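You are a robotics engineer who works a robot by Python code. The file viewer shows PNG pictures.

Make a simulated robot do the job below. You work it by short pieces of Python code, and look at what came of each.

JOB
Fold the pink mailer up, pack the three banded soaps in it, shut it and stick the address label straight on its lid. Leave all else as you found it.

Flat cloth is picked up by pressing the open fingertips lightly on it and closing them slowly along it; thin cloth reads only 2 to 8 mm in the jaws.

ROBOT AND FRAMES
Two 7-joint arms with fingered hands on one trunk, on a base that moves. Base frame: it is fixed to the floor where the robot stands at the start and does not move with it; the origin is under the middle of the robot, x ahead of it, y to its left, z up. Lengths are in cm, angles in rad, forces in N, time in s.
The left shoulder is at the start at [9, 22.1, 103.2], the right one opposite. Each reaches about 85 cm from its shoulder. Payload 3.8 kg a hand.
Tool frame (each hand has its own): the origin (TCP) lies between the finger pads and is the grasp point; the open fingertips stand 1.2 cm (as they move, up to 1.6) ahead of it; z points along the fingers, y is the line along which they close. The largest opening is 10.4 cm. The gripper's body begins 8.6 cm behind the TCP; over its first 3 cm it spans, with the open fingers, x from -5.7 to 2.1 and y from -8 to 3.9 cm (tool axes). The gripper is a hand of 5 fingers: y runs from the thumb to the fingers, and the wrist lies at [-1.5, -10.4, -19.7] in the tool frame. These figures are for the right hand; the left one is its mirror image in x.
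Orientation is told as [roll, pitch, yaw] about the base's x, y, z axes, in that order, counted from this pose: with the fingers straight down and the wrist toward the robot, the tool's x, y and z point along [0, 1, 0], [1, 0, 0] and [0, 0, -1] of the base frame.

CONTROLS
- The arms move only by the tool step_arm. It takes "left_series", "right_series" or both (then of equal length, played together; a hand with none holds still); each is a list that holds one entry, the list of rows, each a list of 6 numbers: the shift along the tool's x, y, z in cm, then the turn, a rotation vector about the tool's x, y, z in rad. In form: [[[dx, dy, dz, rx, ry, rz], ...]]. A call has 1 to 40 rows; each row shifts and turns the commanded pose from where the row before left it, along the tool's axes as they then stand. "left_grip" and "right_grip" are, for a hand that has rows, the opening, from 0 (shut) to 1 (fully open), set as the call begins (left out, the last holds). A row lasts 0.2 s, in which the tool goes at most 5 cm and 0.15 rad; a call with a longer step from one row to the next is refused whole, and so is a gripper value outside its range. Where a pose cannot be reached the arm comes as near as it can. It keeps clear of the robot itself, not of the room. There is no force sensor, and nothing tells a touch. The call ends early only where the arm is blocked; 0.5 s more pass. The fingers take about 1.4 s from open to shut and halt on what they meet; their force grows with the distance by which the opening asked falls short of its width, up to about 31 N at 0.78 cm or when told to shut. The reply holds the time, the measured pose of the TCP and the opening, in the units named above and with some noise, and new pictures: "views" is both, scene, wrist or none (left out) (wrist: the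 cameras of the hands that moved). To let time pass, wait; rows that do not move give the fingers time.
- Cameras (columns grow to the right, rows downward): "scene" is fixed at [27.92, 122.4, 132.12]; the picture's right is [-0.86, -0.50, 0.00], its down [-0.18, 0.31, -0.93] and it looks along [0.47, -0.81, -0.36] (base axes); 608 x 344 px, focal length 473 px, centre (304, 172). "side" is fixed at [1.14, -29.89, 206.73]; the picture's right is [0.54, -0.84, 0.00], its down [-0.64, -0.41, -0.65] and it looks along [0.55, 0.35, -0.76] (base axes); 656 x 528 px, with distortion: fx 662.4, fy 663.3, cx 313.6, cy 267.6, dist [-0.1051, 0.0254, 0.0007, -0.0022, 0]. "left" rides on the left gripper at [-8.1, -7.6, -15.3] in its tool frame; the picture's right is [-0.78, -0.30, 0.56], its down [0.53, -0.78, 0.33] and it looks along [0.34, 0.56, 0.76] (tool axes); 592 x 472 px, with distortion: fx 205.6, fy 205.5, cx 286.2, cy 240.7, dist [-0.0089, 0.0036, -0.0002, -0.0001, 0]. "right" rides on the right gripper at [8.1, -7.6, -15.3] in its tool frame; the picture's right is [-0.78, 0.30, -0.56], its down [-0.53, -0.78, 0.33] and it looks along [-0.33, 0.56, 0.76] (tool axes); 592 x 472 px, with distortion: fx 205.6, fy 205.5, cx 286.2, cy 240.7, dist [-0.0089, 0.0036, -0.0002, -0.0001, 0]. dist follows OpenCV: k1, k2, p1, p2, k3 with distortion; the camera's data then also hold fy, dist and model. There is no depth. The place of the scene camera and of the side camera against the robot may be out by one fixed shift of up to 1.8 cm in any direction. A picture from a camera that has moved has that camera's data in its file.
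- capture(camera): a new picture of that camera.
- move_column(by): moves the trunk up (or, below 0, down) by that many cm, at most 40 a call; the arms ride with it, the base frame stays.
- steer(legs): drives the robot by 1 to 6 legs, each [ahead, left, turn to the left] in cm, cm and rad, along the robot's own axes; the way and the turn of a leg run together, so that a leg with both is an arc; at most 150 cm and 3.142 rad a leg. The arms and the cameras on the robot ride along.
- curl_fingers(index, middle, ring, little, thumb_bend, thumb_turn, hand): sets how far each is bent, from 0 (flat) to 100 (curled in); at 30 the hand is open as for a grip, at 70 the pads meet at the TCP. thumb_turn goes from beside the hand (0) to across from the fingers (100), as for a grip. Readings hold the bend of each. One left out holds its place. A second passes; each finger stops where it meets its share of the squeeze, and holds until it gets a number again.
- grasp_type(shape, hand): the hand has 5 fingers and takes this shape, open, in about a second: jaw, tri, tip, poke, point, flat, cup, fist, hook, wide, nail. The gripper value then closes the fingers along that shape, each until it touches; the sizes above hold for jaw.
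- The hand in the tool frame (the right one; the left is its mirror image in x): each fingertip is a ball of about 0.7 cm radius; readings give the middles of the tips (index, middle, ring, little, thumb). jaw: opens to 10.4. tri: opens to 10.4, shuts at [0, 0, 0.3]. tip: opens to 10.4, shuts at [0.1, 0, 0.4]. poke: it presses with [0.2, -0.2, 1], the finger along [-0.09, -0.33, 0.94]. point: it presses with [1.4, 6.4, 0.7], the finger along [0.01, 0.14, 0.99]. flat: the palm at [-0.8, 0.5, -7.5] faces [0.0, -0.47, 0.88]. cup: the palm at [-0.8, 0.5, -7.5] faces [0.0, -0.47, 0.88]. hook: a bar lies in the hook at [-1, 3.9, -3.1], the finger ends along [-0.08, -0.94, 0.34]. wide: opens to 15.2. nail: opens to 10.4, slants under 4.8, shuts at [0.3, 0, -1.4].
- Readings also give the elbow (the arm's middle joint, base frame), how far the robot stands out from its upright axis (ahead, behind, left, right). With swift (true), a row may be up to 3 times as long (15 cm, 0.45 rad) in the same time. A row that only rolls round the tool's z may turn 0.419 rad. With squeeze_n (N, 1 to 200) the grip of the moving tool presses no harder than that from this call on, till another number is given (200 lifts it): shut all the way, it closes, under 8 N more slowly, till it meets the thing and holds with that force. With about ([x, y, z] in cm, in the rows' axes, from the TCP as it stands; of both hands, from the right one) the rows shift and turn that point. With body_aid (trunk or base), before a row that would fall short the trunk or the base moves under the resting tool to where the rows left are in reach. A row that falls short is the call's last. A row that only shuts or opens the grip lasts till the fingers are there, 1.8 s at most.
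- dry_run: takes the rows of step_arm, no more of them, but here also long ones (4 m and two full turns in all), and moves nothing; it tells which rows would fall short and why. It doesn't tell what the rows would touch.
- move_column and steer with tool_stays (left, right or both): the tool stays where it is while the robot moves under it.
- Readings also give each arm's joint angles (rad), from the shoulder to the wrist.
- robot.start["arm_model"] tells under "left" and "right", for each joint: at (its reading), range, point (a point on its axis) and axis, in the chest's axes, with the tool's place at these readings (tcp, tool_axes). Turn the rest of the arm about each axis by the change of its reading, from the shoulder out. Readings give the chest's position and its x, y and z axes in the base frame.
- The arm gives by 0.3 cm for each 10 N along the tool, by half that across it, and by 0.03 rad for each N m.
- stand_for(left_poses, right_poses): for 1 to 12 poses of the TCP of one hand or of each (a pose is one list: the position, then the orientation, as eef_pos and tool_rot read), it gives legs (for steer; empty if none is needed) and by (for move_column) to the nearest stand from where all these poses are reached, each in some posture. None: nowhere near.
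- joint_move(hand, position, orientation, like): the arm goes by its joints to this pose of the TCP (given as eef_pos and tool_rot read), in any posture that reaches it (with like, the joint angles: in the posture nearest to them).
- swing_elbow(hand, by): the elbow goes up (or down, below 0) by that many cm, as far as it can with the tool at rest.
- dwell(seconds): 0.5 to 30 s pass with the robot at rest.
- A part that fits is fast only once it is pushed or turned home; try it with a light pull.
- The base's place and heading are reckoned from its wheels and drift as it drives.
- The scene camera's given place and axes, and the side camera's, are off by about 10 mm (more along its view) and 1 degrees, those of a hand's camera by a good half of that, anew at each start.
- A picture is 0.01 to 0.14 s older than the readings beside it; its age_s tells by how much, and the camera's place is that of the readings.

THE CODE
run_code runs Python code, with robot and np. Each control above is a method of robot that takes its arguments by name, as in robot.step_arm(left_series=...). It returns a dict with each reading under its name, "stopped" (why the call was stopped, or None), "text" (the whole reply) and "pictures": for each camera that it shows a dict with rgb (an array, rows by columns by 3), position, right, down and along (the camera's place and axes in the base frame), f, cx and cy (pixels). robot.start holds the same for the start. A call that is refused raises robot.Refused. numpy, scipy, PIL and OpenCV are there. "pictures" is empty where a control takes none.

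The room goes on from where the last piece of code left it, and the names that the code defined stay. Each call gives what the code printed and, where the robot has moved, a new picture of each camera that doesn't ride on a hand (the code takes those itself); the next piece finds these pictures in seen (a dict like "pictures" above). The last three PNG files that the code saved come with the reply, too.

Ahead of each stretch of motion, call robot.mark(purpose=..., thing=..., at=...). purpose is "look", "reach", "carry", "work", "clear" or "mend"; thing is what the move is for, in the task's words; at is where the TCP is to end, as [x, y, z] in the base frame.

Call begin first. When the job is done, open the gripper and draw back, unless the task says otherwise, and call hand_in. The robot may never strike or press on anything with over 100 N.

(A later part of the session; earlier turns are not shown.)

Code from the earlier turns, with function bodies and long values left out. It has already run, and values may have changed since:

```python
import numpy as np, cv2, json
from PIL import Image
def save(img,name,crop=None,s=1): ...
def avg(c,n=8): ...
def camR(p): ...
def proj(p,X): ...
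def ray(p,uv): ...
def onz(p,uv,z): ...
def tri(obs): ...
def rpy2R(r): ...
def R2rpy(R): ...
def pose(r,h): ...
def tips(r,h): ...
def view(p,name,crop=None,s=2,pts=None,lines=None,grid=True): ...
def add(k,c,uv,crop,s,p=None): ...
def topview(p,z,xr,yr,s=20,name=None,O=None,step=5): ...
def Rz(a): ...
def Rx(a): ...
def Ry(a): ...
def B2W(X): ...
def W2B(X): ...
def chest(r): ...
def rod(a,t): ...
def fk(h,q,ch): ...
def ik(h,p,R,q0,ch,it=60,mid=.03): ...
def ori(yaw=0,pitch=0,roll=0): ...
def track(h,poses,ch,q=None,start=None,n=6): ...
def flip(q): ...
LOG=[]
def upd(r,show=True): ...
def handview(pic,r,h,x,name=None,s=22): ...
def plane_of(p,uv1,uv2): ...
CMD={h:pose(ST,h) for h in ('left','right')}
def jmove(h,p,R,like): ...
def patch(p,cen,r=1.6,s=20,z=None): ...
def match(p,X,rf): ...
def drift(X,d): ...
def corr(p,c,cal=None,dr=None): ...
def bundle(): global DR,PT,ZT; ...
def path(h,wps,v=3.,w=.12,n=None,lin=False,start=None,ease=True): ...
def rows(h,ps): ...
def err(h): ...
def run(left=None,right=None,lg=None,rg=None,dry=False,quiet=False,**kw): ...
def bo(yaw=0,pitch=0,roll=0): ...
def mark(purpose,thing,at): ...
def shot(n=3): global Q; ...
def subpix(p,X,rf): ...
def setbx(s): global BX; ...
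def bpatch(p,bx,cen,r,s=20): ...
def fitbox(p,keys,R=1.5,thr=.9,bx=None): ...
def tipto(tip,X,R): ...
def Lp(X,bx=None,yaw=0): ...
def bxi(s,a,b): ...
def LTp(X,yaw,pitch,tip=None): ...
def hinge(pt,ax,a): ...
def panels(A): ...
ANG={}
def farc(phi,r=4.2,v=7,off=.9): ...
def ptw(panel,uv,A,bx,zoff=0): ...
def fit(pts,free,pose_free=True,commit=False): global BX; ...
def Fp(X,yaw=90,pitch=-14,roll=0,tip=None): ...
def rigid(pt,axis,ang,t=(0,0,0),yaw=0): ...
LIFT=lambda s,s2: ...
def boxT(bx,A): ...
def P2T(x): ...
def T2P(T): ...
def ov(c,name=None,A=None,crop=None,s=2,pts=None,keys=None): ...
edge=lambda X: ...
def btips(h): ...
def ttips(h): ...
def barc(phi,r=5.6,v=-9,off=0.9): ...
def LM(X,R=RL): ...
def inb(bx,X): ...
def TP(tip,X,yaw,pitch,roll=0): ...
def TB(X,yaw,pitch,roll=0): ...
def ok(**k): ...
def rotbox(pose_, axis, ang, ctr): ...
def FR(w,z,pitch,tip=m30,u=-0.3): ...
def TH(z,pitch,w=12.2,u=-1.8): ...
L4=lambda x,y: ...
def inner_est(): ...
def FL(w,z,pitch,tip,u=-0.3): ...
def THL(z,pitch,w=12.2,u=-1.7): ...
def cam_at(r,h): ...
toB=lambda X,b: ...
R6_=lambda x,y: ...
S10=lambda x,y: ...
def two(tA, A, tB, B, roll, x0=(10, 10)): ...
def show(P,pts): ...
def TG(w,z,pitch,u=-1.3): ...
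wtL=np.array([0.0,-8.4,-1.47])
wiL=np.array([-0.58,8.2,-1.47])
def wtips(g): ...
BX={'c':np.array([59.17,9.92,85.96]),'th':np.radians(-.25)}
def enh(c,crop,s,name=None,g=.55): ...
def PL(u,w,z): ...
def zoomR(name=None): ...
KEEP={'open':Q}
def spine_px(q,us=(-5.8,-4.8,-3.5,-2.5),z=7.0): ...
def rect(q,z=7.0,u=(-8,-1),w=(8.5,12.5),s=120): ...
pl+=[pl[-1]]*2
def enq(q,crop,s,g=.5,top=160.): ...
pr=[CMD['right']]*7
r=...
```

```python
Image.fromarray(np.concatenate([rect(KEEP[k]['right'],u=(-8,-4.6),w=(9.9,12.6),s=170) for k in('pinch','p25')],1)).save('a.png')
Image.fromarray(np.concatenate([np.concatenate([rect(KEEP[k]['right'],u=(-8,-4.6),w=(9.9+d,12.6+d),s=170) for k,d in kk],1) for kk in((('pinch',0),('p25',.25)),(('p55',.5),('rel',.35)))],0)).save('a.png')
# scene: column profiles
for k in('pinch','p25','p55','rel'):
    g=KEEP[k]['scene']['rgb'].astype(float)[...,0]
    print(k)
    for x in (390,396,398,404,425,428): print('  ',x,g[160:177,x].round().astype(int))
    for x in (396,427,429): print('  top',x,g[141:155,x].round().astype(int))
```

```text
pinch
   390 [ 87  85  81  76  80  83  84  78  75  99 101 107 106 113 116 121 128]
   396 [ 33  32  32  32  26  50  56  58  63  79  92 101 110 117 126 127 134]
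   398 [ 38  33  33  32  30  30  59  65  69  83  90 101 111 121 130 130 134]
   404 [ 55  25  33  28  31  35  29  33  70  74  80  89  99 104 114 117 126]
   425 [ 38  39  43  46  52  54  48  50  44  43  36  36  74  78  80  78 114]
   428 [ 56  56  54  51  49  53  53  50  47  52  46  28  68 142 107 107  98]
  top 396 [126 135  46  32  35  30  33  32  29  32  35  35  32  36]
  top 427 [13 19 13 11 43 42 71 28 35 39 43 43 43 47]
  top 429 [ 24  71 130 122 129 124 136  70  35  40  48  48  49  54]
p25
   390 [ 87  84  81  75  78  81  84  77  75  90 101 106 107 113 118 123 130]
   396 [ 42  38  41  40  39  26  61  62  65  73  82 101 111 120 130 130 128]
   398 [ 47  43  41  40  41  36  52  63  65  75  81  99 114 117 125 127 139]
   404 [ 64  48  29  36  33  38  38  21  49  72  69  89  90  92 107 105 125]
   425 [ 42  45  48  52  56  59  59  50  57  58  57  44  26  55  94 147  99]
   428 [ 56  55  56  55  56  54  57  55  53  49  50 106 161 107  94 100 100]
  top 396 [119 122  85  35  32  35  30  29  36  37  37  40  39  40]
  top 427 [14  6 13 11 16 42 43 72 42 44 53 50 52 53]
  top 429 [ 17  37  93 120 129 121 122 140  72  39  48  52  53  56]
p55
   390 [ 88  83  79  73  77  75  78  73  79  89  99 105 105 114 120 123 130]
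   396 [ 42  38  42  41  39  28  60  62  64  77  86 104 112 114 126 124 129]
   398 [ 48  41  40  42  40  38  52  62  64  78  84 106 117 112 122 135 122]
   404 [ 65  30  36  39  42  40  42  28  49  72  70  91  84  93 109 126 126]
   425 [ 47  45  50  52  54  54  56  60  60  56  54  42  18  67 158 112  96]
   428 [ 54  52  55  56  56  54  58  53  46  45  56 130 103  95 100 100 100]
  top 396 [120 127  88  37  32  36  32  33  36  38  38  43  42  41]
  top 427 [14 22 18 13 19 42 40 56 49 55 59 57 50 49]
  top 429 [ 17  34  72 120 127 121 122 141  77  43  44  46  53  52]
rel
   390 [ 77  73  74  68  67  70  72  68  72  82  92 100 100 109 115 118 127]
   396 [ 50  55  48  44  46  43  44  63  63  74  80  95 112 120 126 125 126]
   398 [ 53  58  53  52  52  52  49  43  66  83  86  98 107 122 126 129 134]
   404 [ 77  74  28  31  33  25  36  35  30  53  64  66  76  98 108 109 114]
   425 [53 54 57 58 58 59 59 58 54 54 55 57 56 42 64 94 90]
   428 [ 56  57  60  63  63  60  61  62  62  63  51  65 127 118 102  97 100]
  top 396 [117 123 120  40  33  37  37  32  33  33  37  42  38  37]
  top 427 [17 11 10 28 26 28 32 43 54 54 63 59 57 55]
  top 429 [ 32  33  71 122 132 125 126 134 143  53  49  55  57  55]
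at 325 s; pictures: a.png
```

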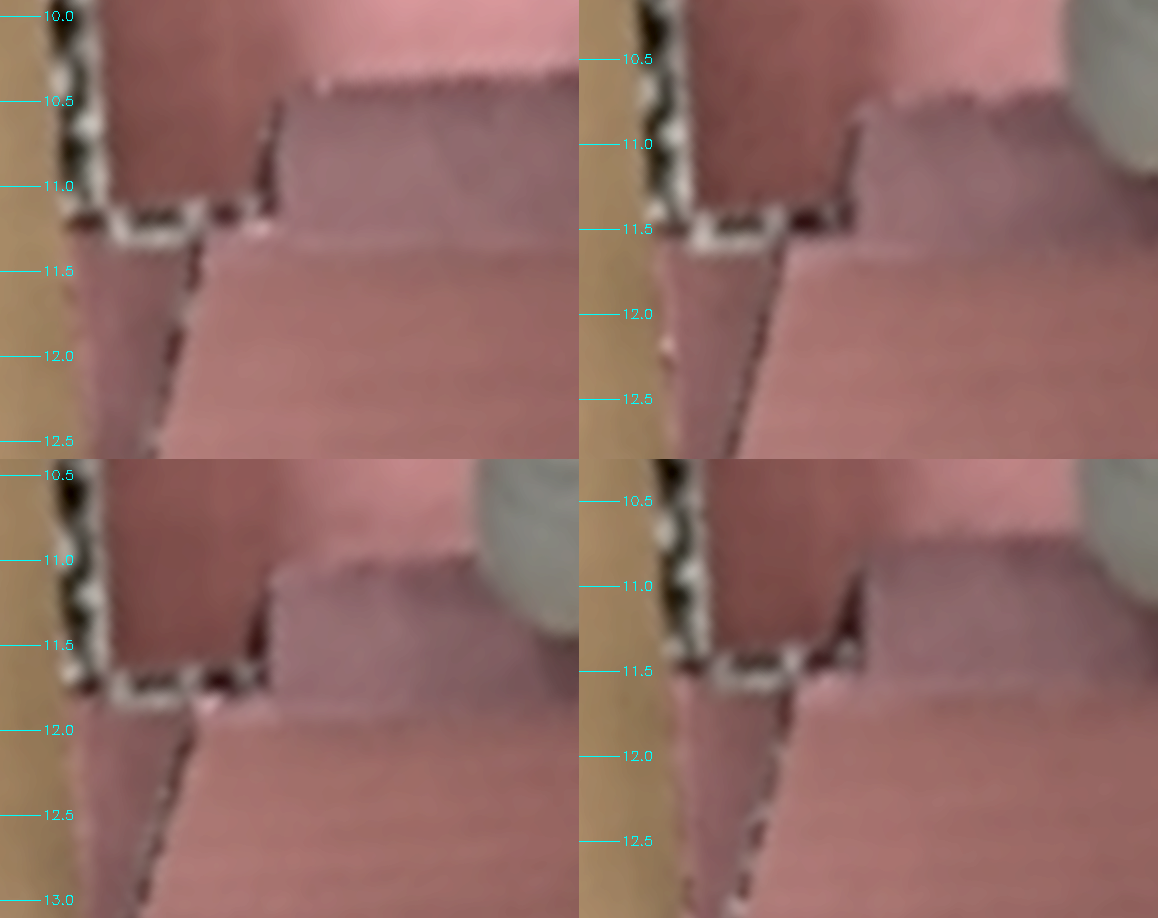

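```python
p0=W2B(CMD['right'][0]); print(p0)
pl=path('left',[PL(-4.7,10.6,7.0)],n=3,ease=False)
pr=path('right',[TB([-.8,-11.1,1.7],90,1)],n=3,ease=False); 
mark('mend','pink mailer',pr[-1][0]); r=run(left=pl,right=pr)
pr=[CMD['right']]*8
r=run(right=pr,rg=0,squeeze_n=200)
print(btips('left').round(2)[0],btips('right').round(2),(ttips('right')[:3,1]-ttips('right')[4,1]))
shot(12); KEEP['low']=Q
pl=path('left',[PL(-4.7,10.5,6.0)],n=4,ease=False); pr=[CMD['right']]*2+path('right',[TB([-.8,-11.5,1.7],90,1)],n=3,ease=False); pr+=[pr[-1]]*2
r=run(left=pl,right=pr)
print(btips('left').round(2)[0],btips('right').round(2),(ttips('right')[:3,1]-ttips('right')[4,1]))
shot(12); KEEP['low2']=Q
Image.fromarray(np.concatenate([enq(KEEP[k]['scene'],(388,140,450,178),14,.7,130) for k in('p55','low','low2')],0)).save('a.png'); zoomR('b.png')
```

```text
[ -0.69 -11.15   2.55]
left t 326.4 box [-10.42  -7.18   6.64] err [ 0.05  0.08 -0.  ] [ 0.08 -0.03  0.1 ] gap 0.02 bend [28.0, 100.0, 100.0, 100.0, 99.0, 87.0]
right t 326.4 box [ -0.86 -11.05   1.85] err [-0.06  0.05  0.15] [-0.13  0.41  0.26] gap 3.14 bend [58.0, 58.0, 58.0, 59.0, 58.0, 100.0]
["left joints allow a turn about the tool's z of: [3.84, -1.047]", "right joints allow a turn about the tool's z of: [1.745, -2.269]"]
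right t 328.5 box [ -0.91 -11.03   1.82] err [-0.11  0.08  0.12] [ 0.21  0.16 -0.02] gap 1.18 bend [70.0, 68.0, 65.0, 67.0, 66.0, 100.0]
["right joints allow a turn about the tool's z of: [1.745, -2.269]"]
[ -5.   -10.46   6.88] [[ -2.06 -10.26   1.59]
 [  0.11  -9.9    1.6 ]
 [  1.81  -9.64   1.85]
 [  3.2   -9.64   3.17]
 [ -1.01 -11.94   1.74]] [1.68 2.04 2.3 ]
left t 330.4 box [-10.53  -7.14   5.64] err [-0.06  0.03 -0.  ] [ 0.04 -0.14  0.33] gap 9.58 bend [29.0, 100.0, 100.0, 100.0, 99.0, 87.0]
right t 330.4 box [ -0.99 -11.53   1.74] err [-0.19 -0.02  0.04] [ 0.15  0.16 -0.02] gap 1.1 bend [70.0, 70.0, 69.0, 70.0, 66.0, 100.0]
["left joints allow a turn about the tool's z of: [3.84, -1.047]", "right joints allow a turn about the tool's z of: [1.92, -2.269]"]
[ -4.96 -10.39   5.98] [[ -1.18 -10.65   1.55]
 [ -0.05 -10.45   1.57]
 [  1.74 -10.39   1.85]
 [  3.28 -10.5    2.94]
 [ -0.9  -12.27   1.6 ]] [1.62 1.82 1.88]
at 330 s; pictures: scene, side, a.png, b.png
```

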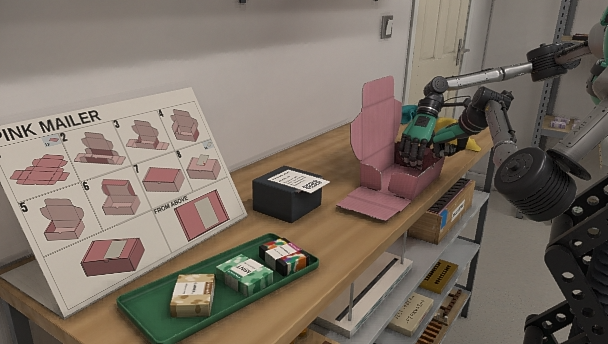

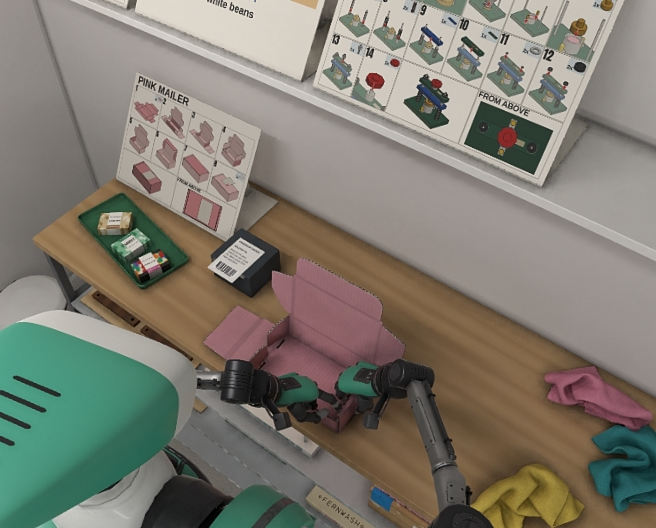

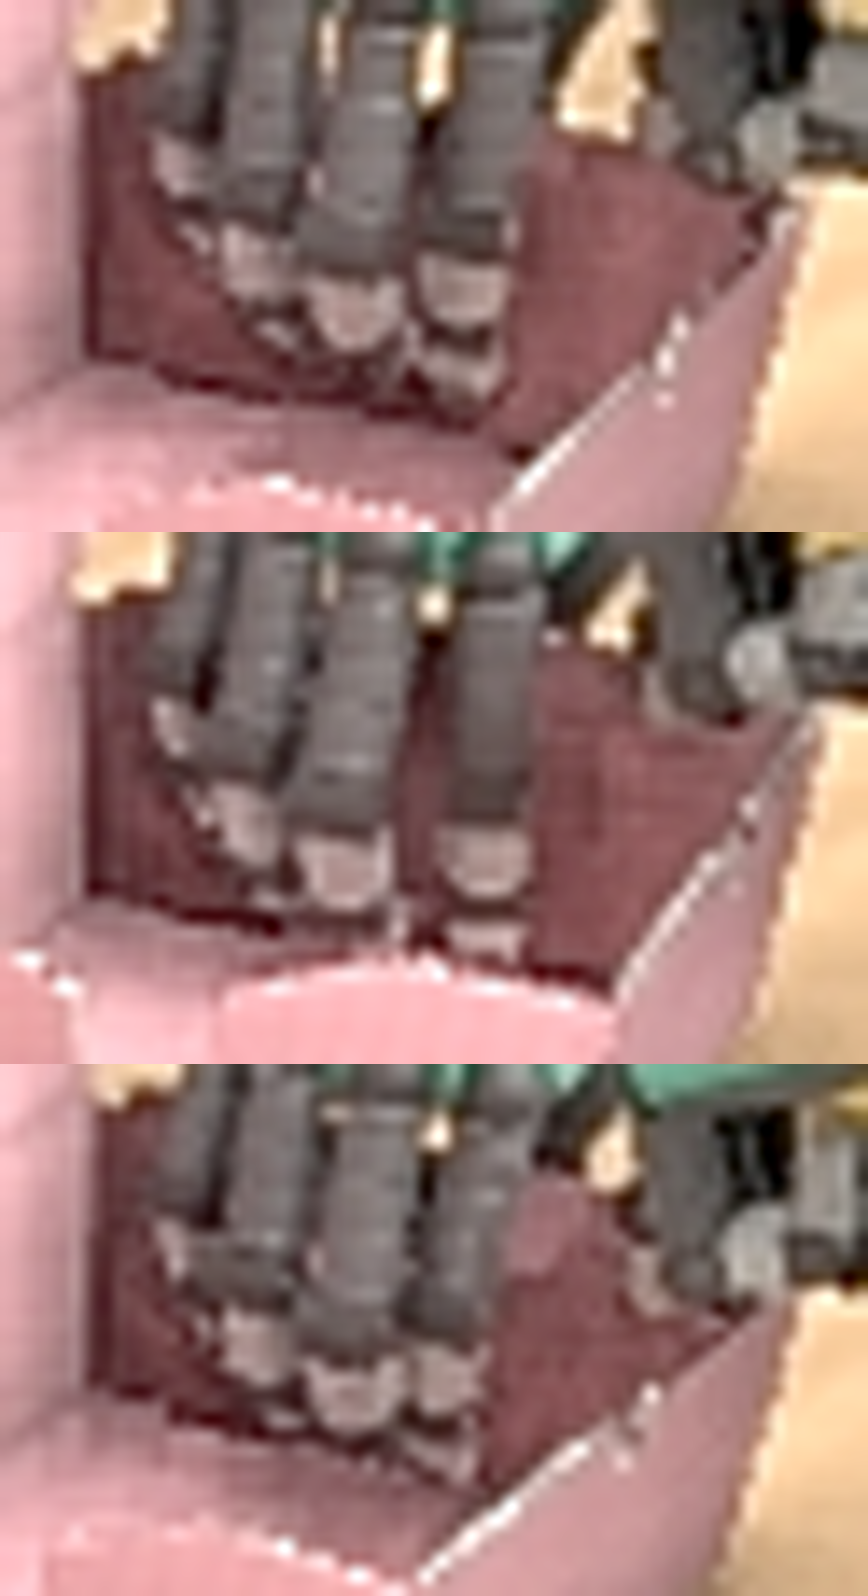

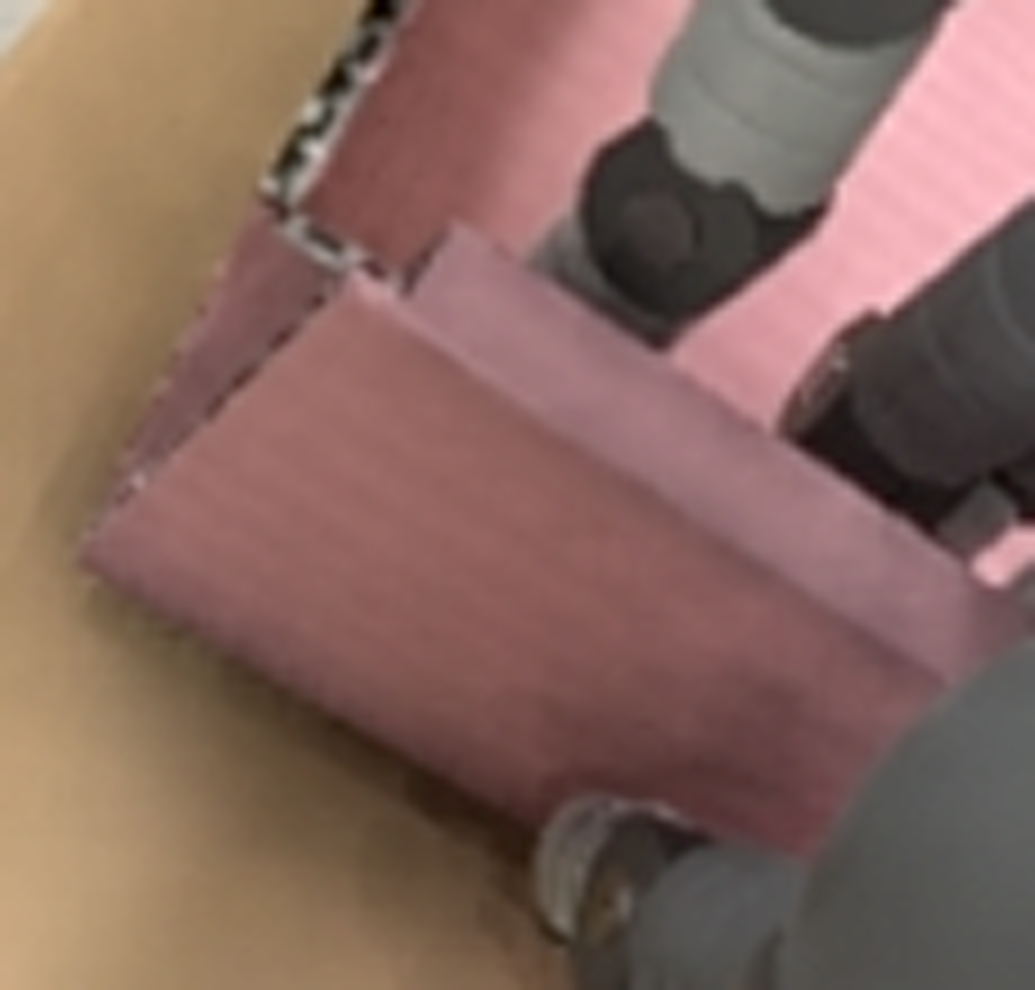

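```python
W3=TB([-6,8.5,13.5],5,4,-32)
pl=path('left',[PL(-5,9.0,7.5),PL(-4.8,6.5,12),W3],v=2.6,w=.12); print(len(pl))
pr=path('right',[TB([-.8,-11.2,1.75],90,1)],n=4)
if ok(left=pl):
    mark('mend','pink mailer',W3[0]); r=run(left=pl,right=pr)
    r=upd(robot.grasp_type(shape='wide',hand='left')); print(ttips('left'),btips('right').round(2),err('right'))
    shot(5); ov('side','a.png',keys=[]); ov('left','b.png',keys=[]); ov('right','c.png',keys=[])
```

```text
9
every row is in reach
left fingertips at the last pose, as now bent (base frame): [[60.6, 18.6, 99.8], [53.7, 23.3, 103.8], [53.3, 24.9, 103.4], [53.2, 26.2, 103.2], [57.6, 19.5, 102.5]]
left t 332.6 box [-5.92  8.67 13.57] err [0.08 0.16 0.07] [0.09 0.01 0.24] gap 0.0 bend [29.0, 100.0, 100.0, 100.0, 99.0, 87.0]
right t 332.6 box [ -0.89 -11.16   1.72] err [-0.08  0.05 -0.03] [ 0.2   0.1  -0.07] gap 0.74 bend [68.0, 70.0, 70.0, 70.0, 68.0, 100.0]
["left joints allow a turn about the tool's z of: [3.84, -1.92]", "right joints allow a turn about the tool's z of: [3.491, -2.269]"]
[[-0.56  8.17 -1.43]
 [ 1.12  7.53 -0.89]
 [ 2.9   7.22 -1.15]
 [ 4.48  6.6  -2.56]
 [-0.18 -8.   -1.17]] [[ -1.61 -10.06   1.3 ]
 [  0.34 -10.14   1.51]
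 [  1.84 -10.28   1.92]
 [  3.39 -10.14   2.94]
 [ -1.07 -11.96   1.52]] (array([-0.07,  0.04, -0.02]), array([ 0.,  0., -0.]))
at 334 s; pictures: scene, side, a.png, b.png, c.png
```

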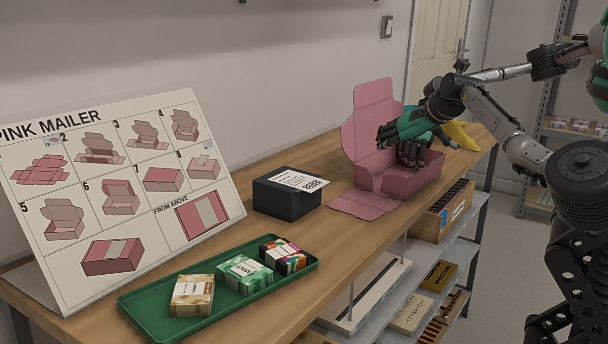

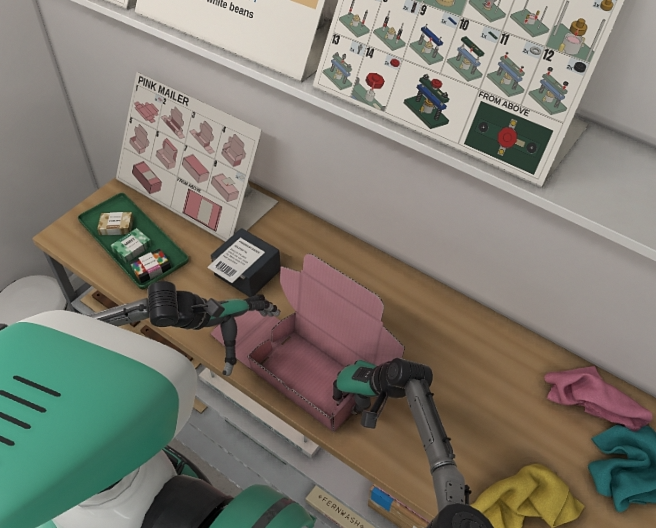

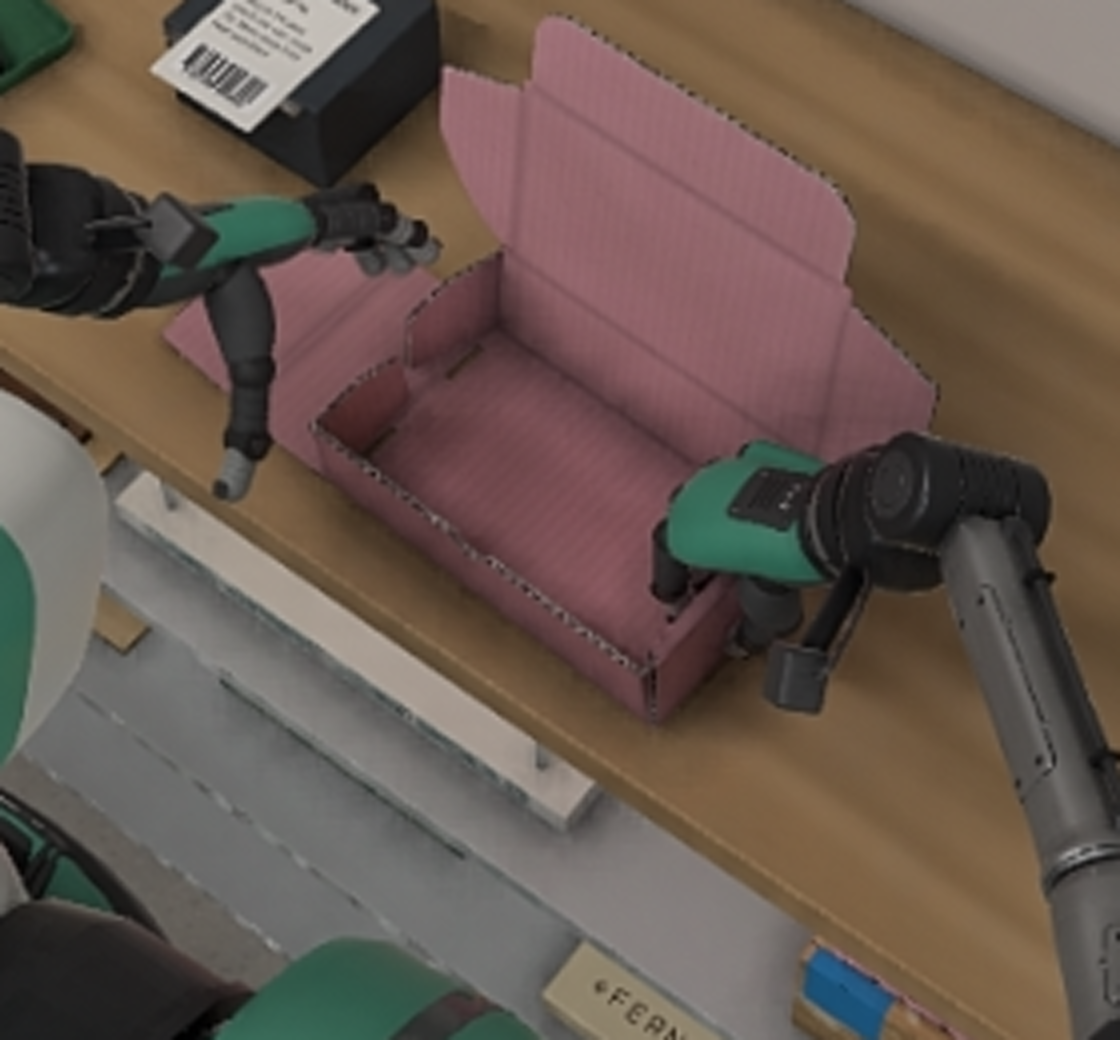

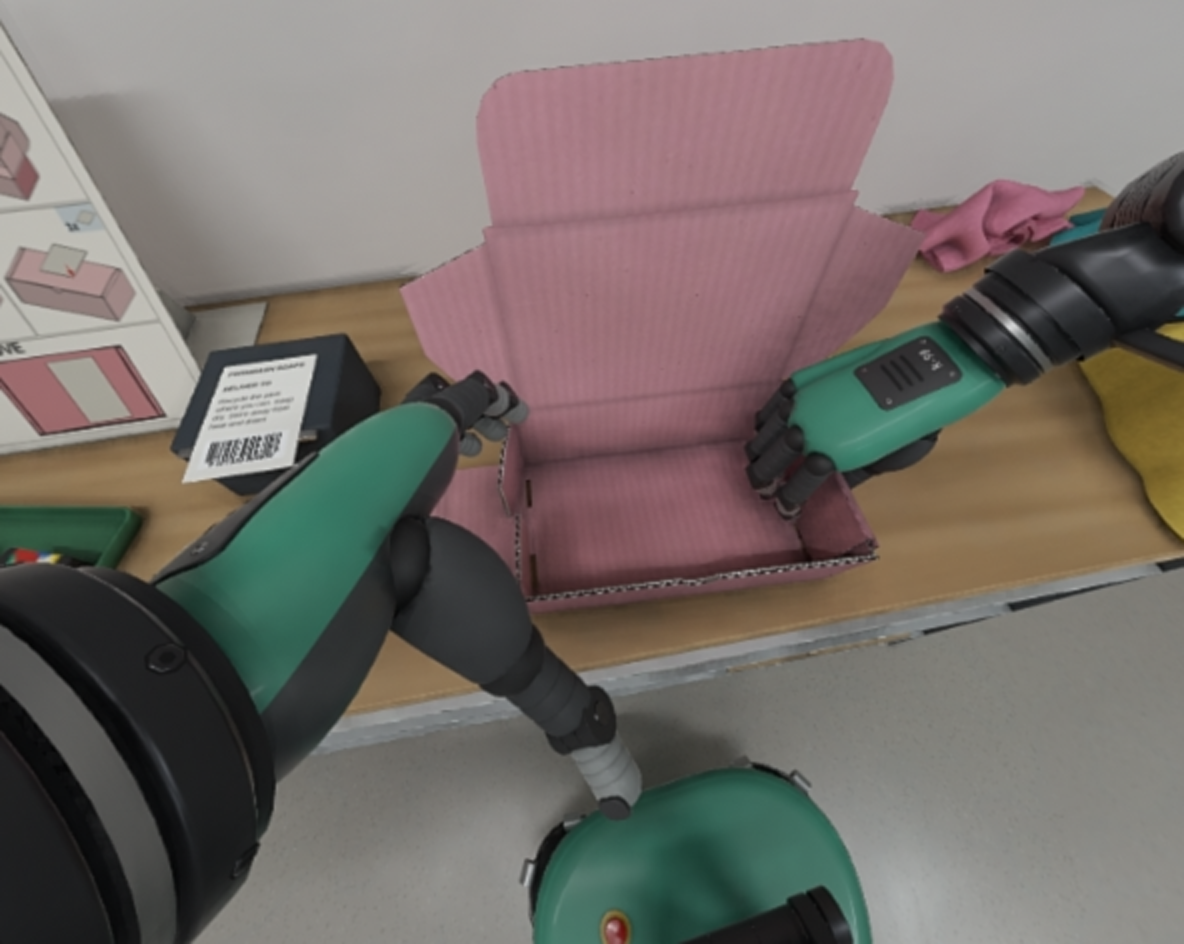

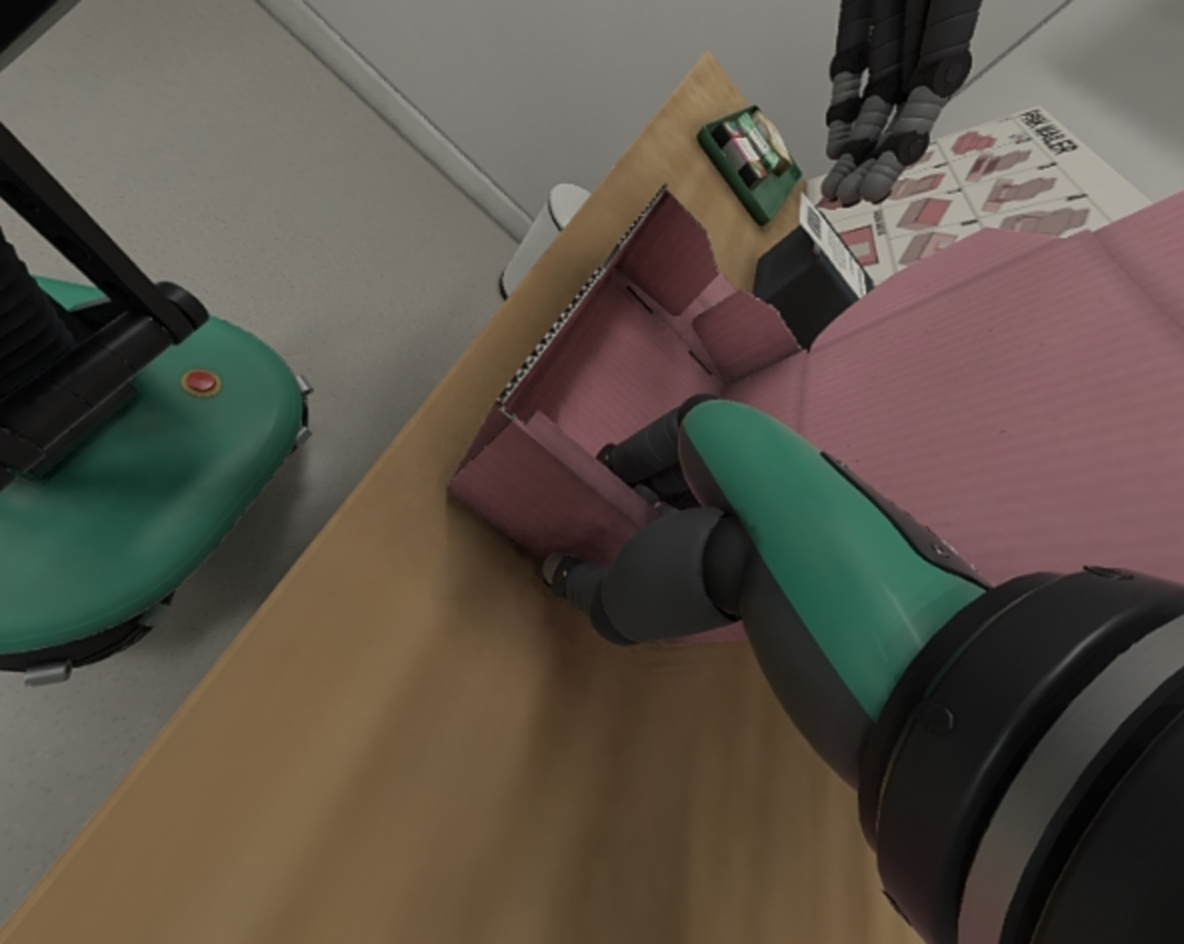

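```python
ANG.update(f=83,b=83)
fit([('side','dL',(23.4,15.8),(443,68)),('side','dR',(23.4,-15.8),(938,388)),('side','f',(-13.1,11),(313,427)),('side','f',(-13.1,-11),(643,673)),('side','floor',(-6.75,-11.3),(654,723)),('side','iL',(-6.05,24.75),(164,335)),('side','floor',(3.5,10.67),(464,362)),
 ('left','dL',(23.4,15.8),(402,290)),('left','dR',(23.4,-15.8),(925,233)),('left','f',(-13.1,-11),(874,556)),('left','f',(-13.1,11),(527,598)),('left','floor',(3.5,10.67),(528,493)),('left','floor',(-3.5,10.67),(533,572)),
 ('right','f',(-13.1,11),(665,186)),('right','f',(-13.1,-11),(500,403)),('right','floor',(-6.75,-11.3),(448,488)),('right','floor',(3.5,10.67),(700,362)),('right','floor',(-3.5,10.67),(640,298))],['f','b','lid'],commit=True)
ov('side','a.png'); ov('left','b.png'); view(Q['left'],'c.png',(360,210,450,295),12)
print(btips('right').round(2),btips('left').round(2), W2B(CMD['right'][0]))
```

```text
[60.76 10.57 85.96] -7.85 {'f': np.float64(82.6), 'b': np.float64(78.2), 'lid': np.float64(7.9)} res mm [0.9 2.5 1.5 0.2 2.1 1.3 0.1 2.9 1.5 2.8 4.3 0.4 0.4 2.1 1.8 0.6 0.6 1.8]
[[ -1.66 -10.21   1.3 ]
 [  0.29 -10.12   1.51]
 [  1.79 -10.12   1.92]
 [  3.32  -9.85   2.94]
 [ -0.96 -12.05   1.52]] [[  0.38   9.64  14.44]
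 [ -0.54  10.63  13.14]
 [ -1.19  12.19  12.44]
 [ -2.14  14.14  12.85]
 [-15.57   6.97  15.12]] [ -0.76 -11.27   1.75]
at 334 s; pictures: a.png, b.png, c.png
```

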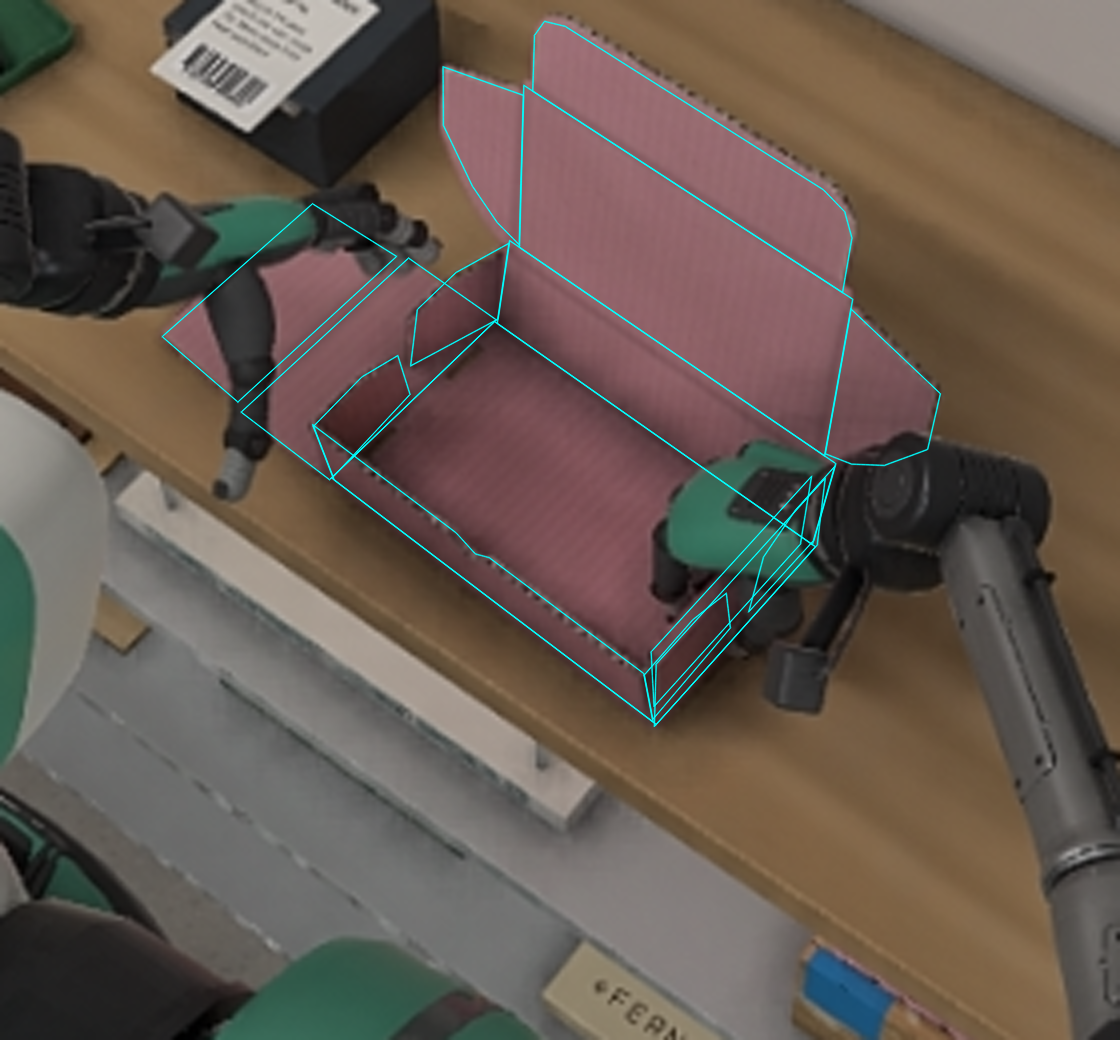

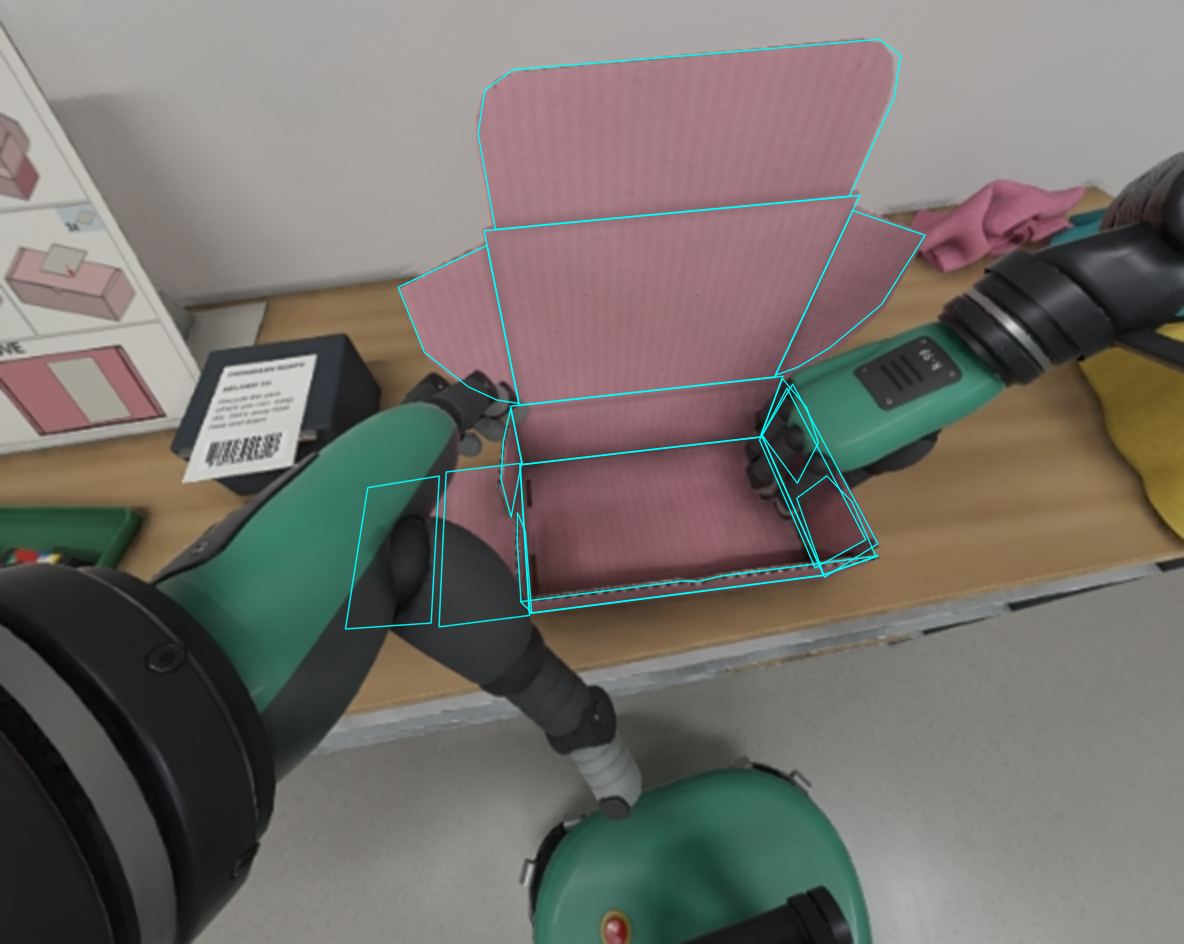

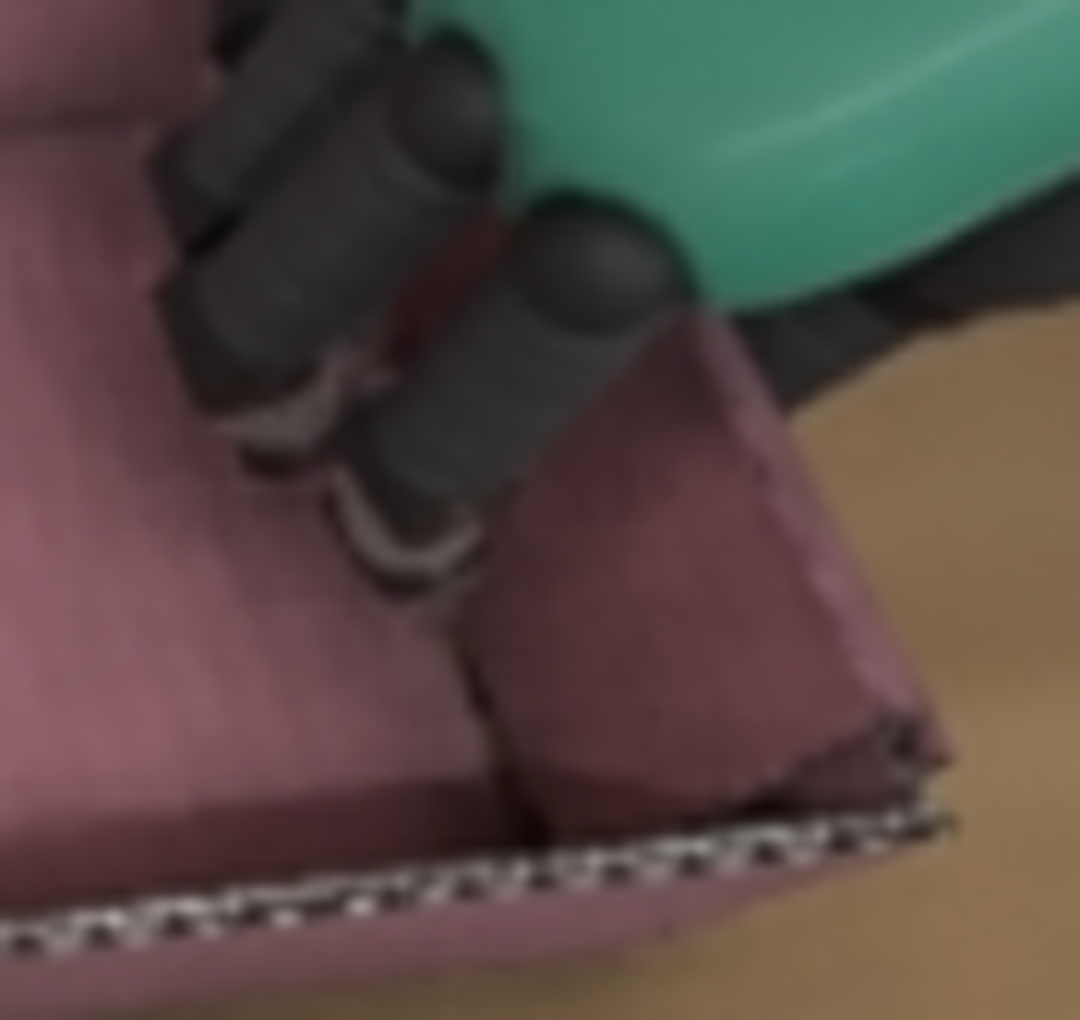

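```python
BX['c']=BX['c']+[.05,-.05,0]; ANG.update(b=83,lid=0)
A1,_=two(wtL,[-10.6,9.2,9.6],wiL,[5.0,14.4,6.8],-46)
A2,_=two(wtL,[-8.0,8.5,7.7],wiL,[7.8,13.2,4.2],-49)
A3,_=two(wtL,[-7.8,8.35,7.0],wiL,[8.5,10.1,3.6],-49)
for P in (A1,A2,A3): show(P,[wtL,wiL,(1.1,8.1,-1.1),(2.8,7.8,-1.4),(4.3,7.2,-3.4)])
pl=path('left',[A1,A2],v=1.6,w=.1); pl+=path('left',[A3],n=5,start=pl[-1]); print(len(pl))
if ok(left=pl):
    mark('mend','pink mailer',A3[0]); r=run(left=pl,lg=1.0)
    print(btips('left').round(2))
    shot(3); ov('side','a.png',keys=[]); ov('left','b.png',keys=[]); ov('right','c.png',keys=[])
```

```text
[[-10.6, 9.2, 9.6], [4.9, 14.4, 6.8], [4.3, 15.1, 5.4], [3.3, 16.2, 4.5], [2.0, 18.4, 4.9]]
   [[-8.0, 8.5, 7.7], [7.6, 13.1, 4.3], [6.9, 13.8, 2.8], [6.0, 14.9, 1.8], [4.7, 17.1, 2.1]]
   [[-7.8, 8.4, 7.0], [8.4, 10.1, 3.6], [7.8, 10.8, 2.2], [7.1, 12.1, 1.2], [6.3, 14.5, 1.5]]
14
every row is in reach
left fingertips at the last pose, as now bent (base frame): [[70.5, 19.4, 89.5], [70.2, 20.5, 88.2], [70.0, 21.8, 87.1], [69.3, 24.4, 87.3], [54.2, 19.8, 92.9]]
left t 337.1 box [0.08 8.33 4.11] err [-0.14  0.07 -0.03] [ 0.13  0.46 -0.17] gap 15.19 bend [14.0, 16.0, 13.0, 0.0, 0.0, 100.0]
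["left joints allow a turn about the tool's z of: [1.571, -2.269]"]
[[ 8.31 10.06  3.46]
 [ 7.84 11.13  2.26]
 [ 7.56 12.47  1.25]
 [ 6.53 15.09  1.33]
 [-7.85  8.34  7.21]]
at 337 s; pictures: scene, side, a.png, b.png, c.png
```

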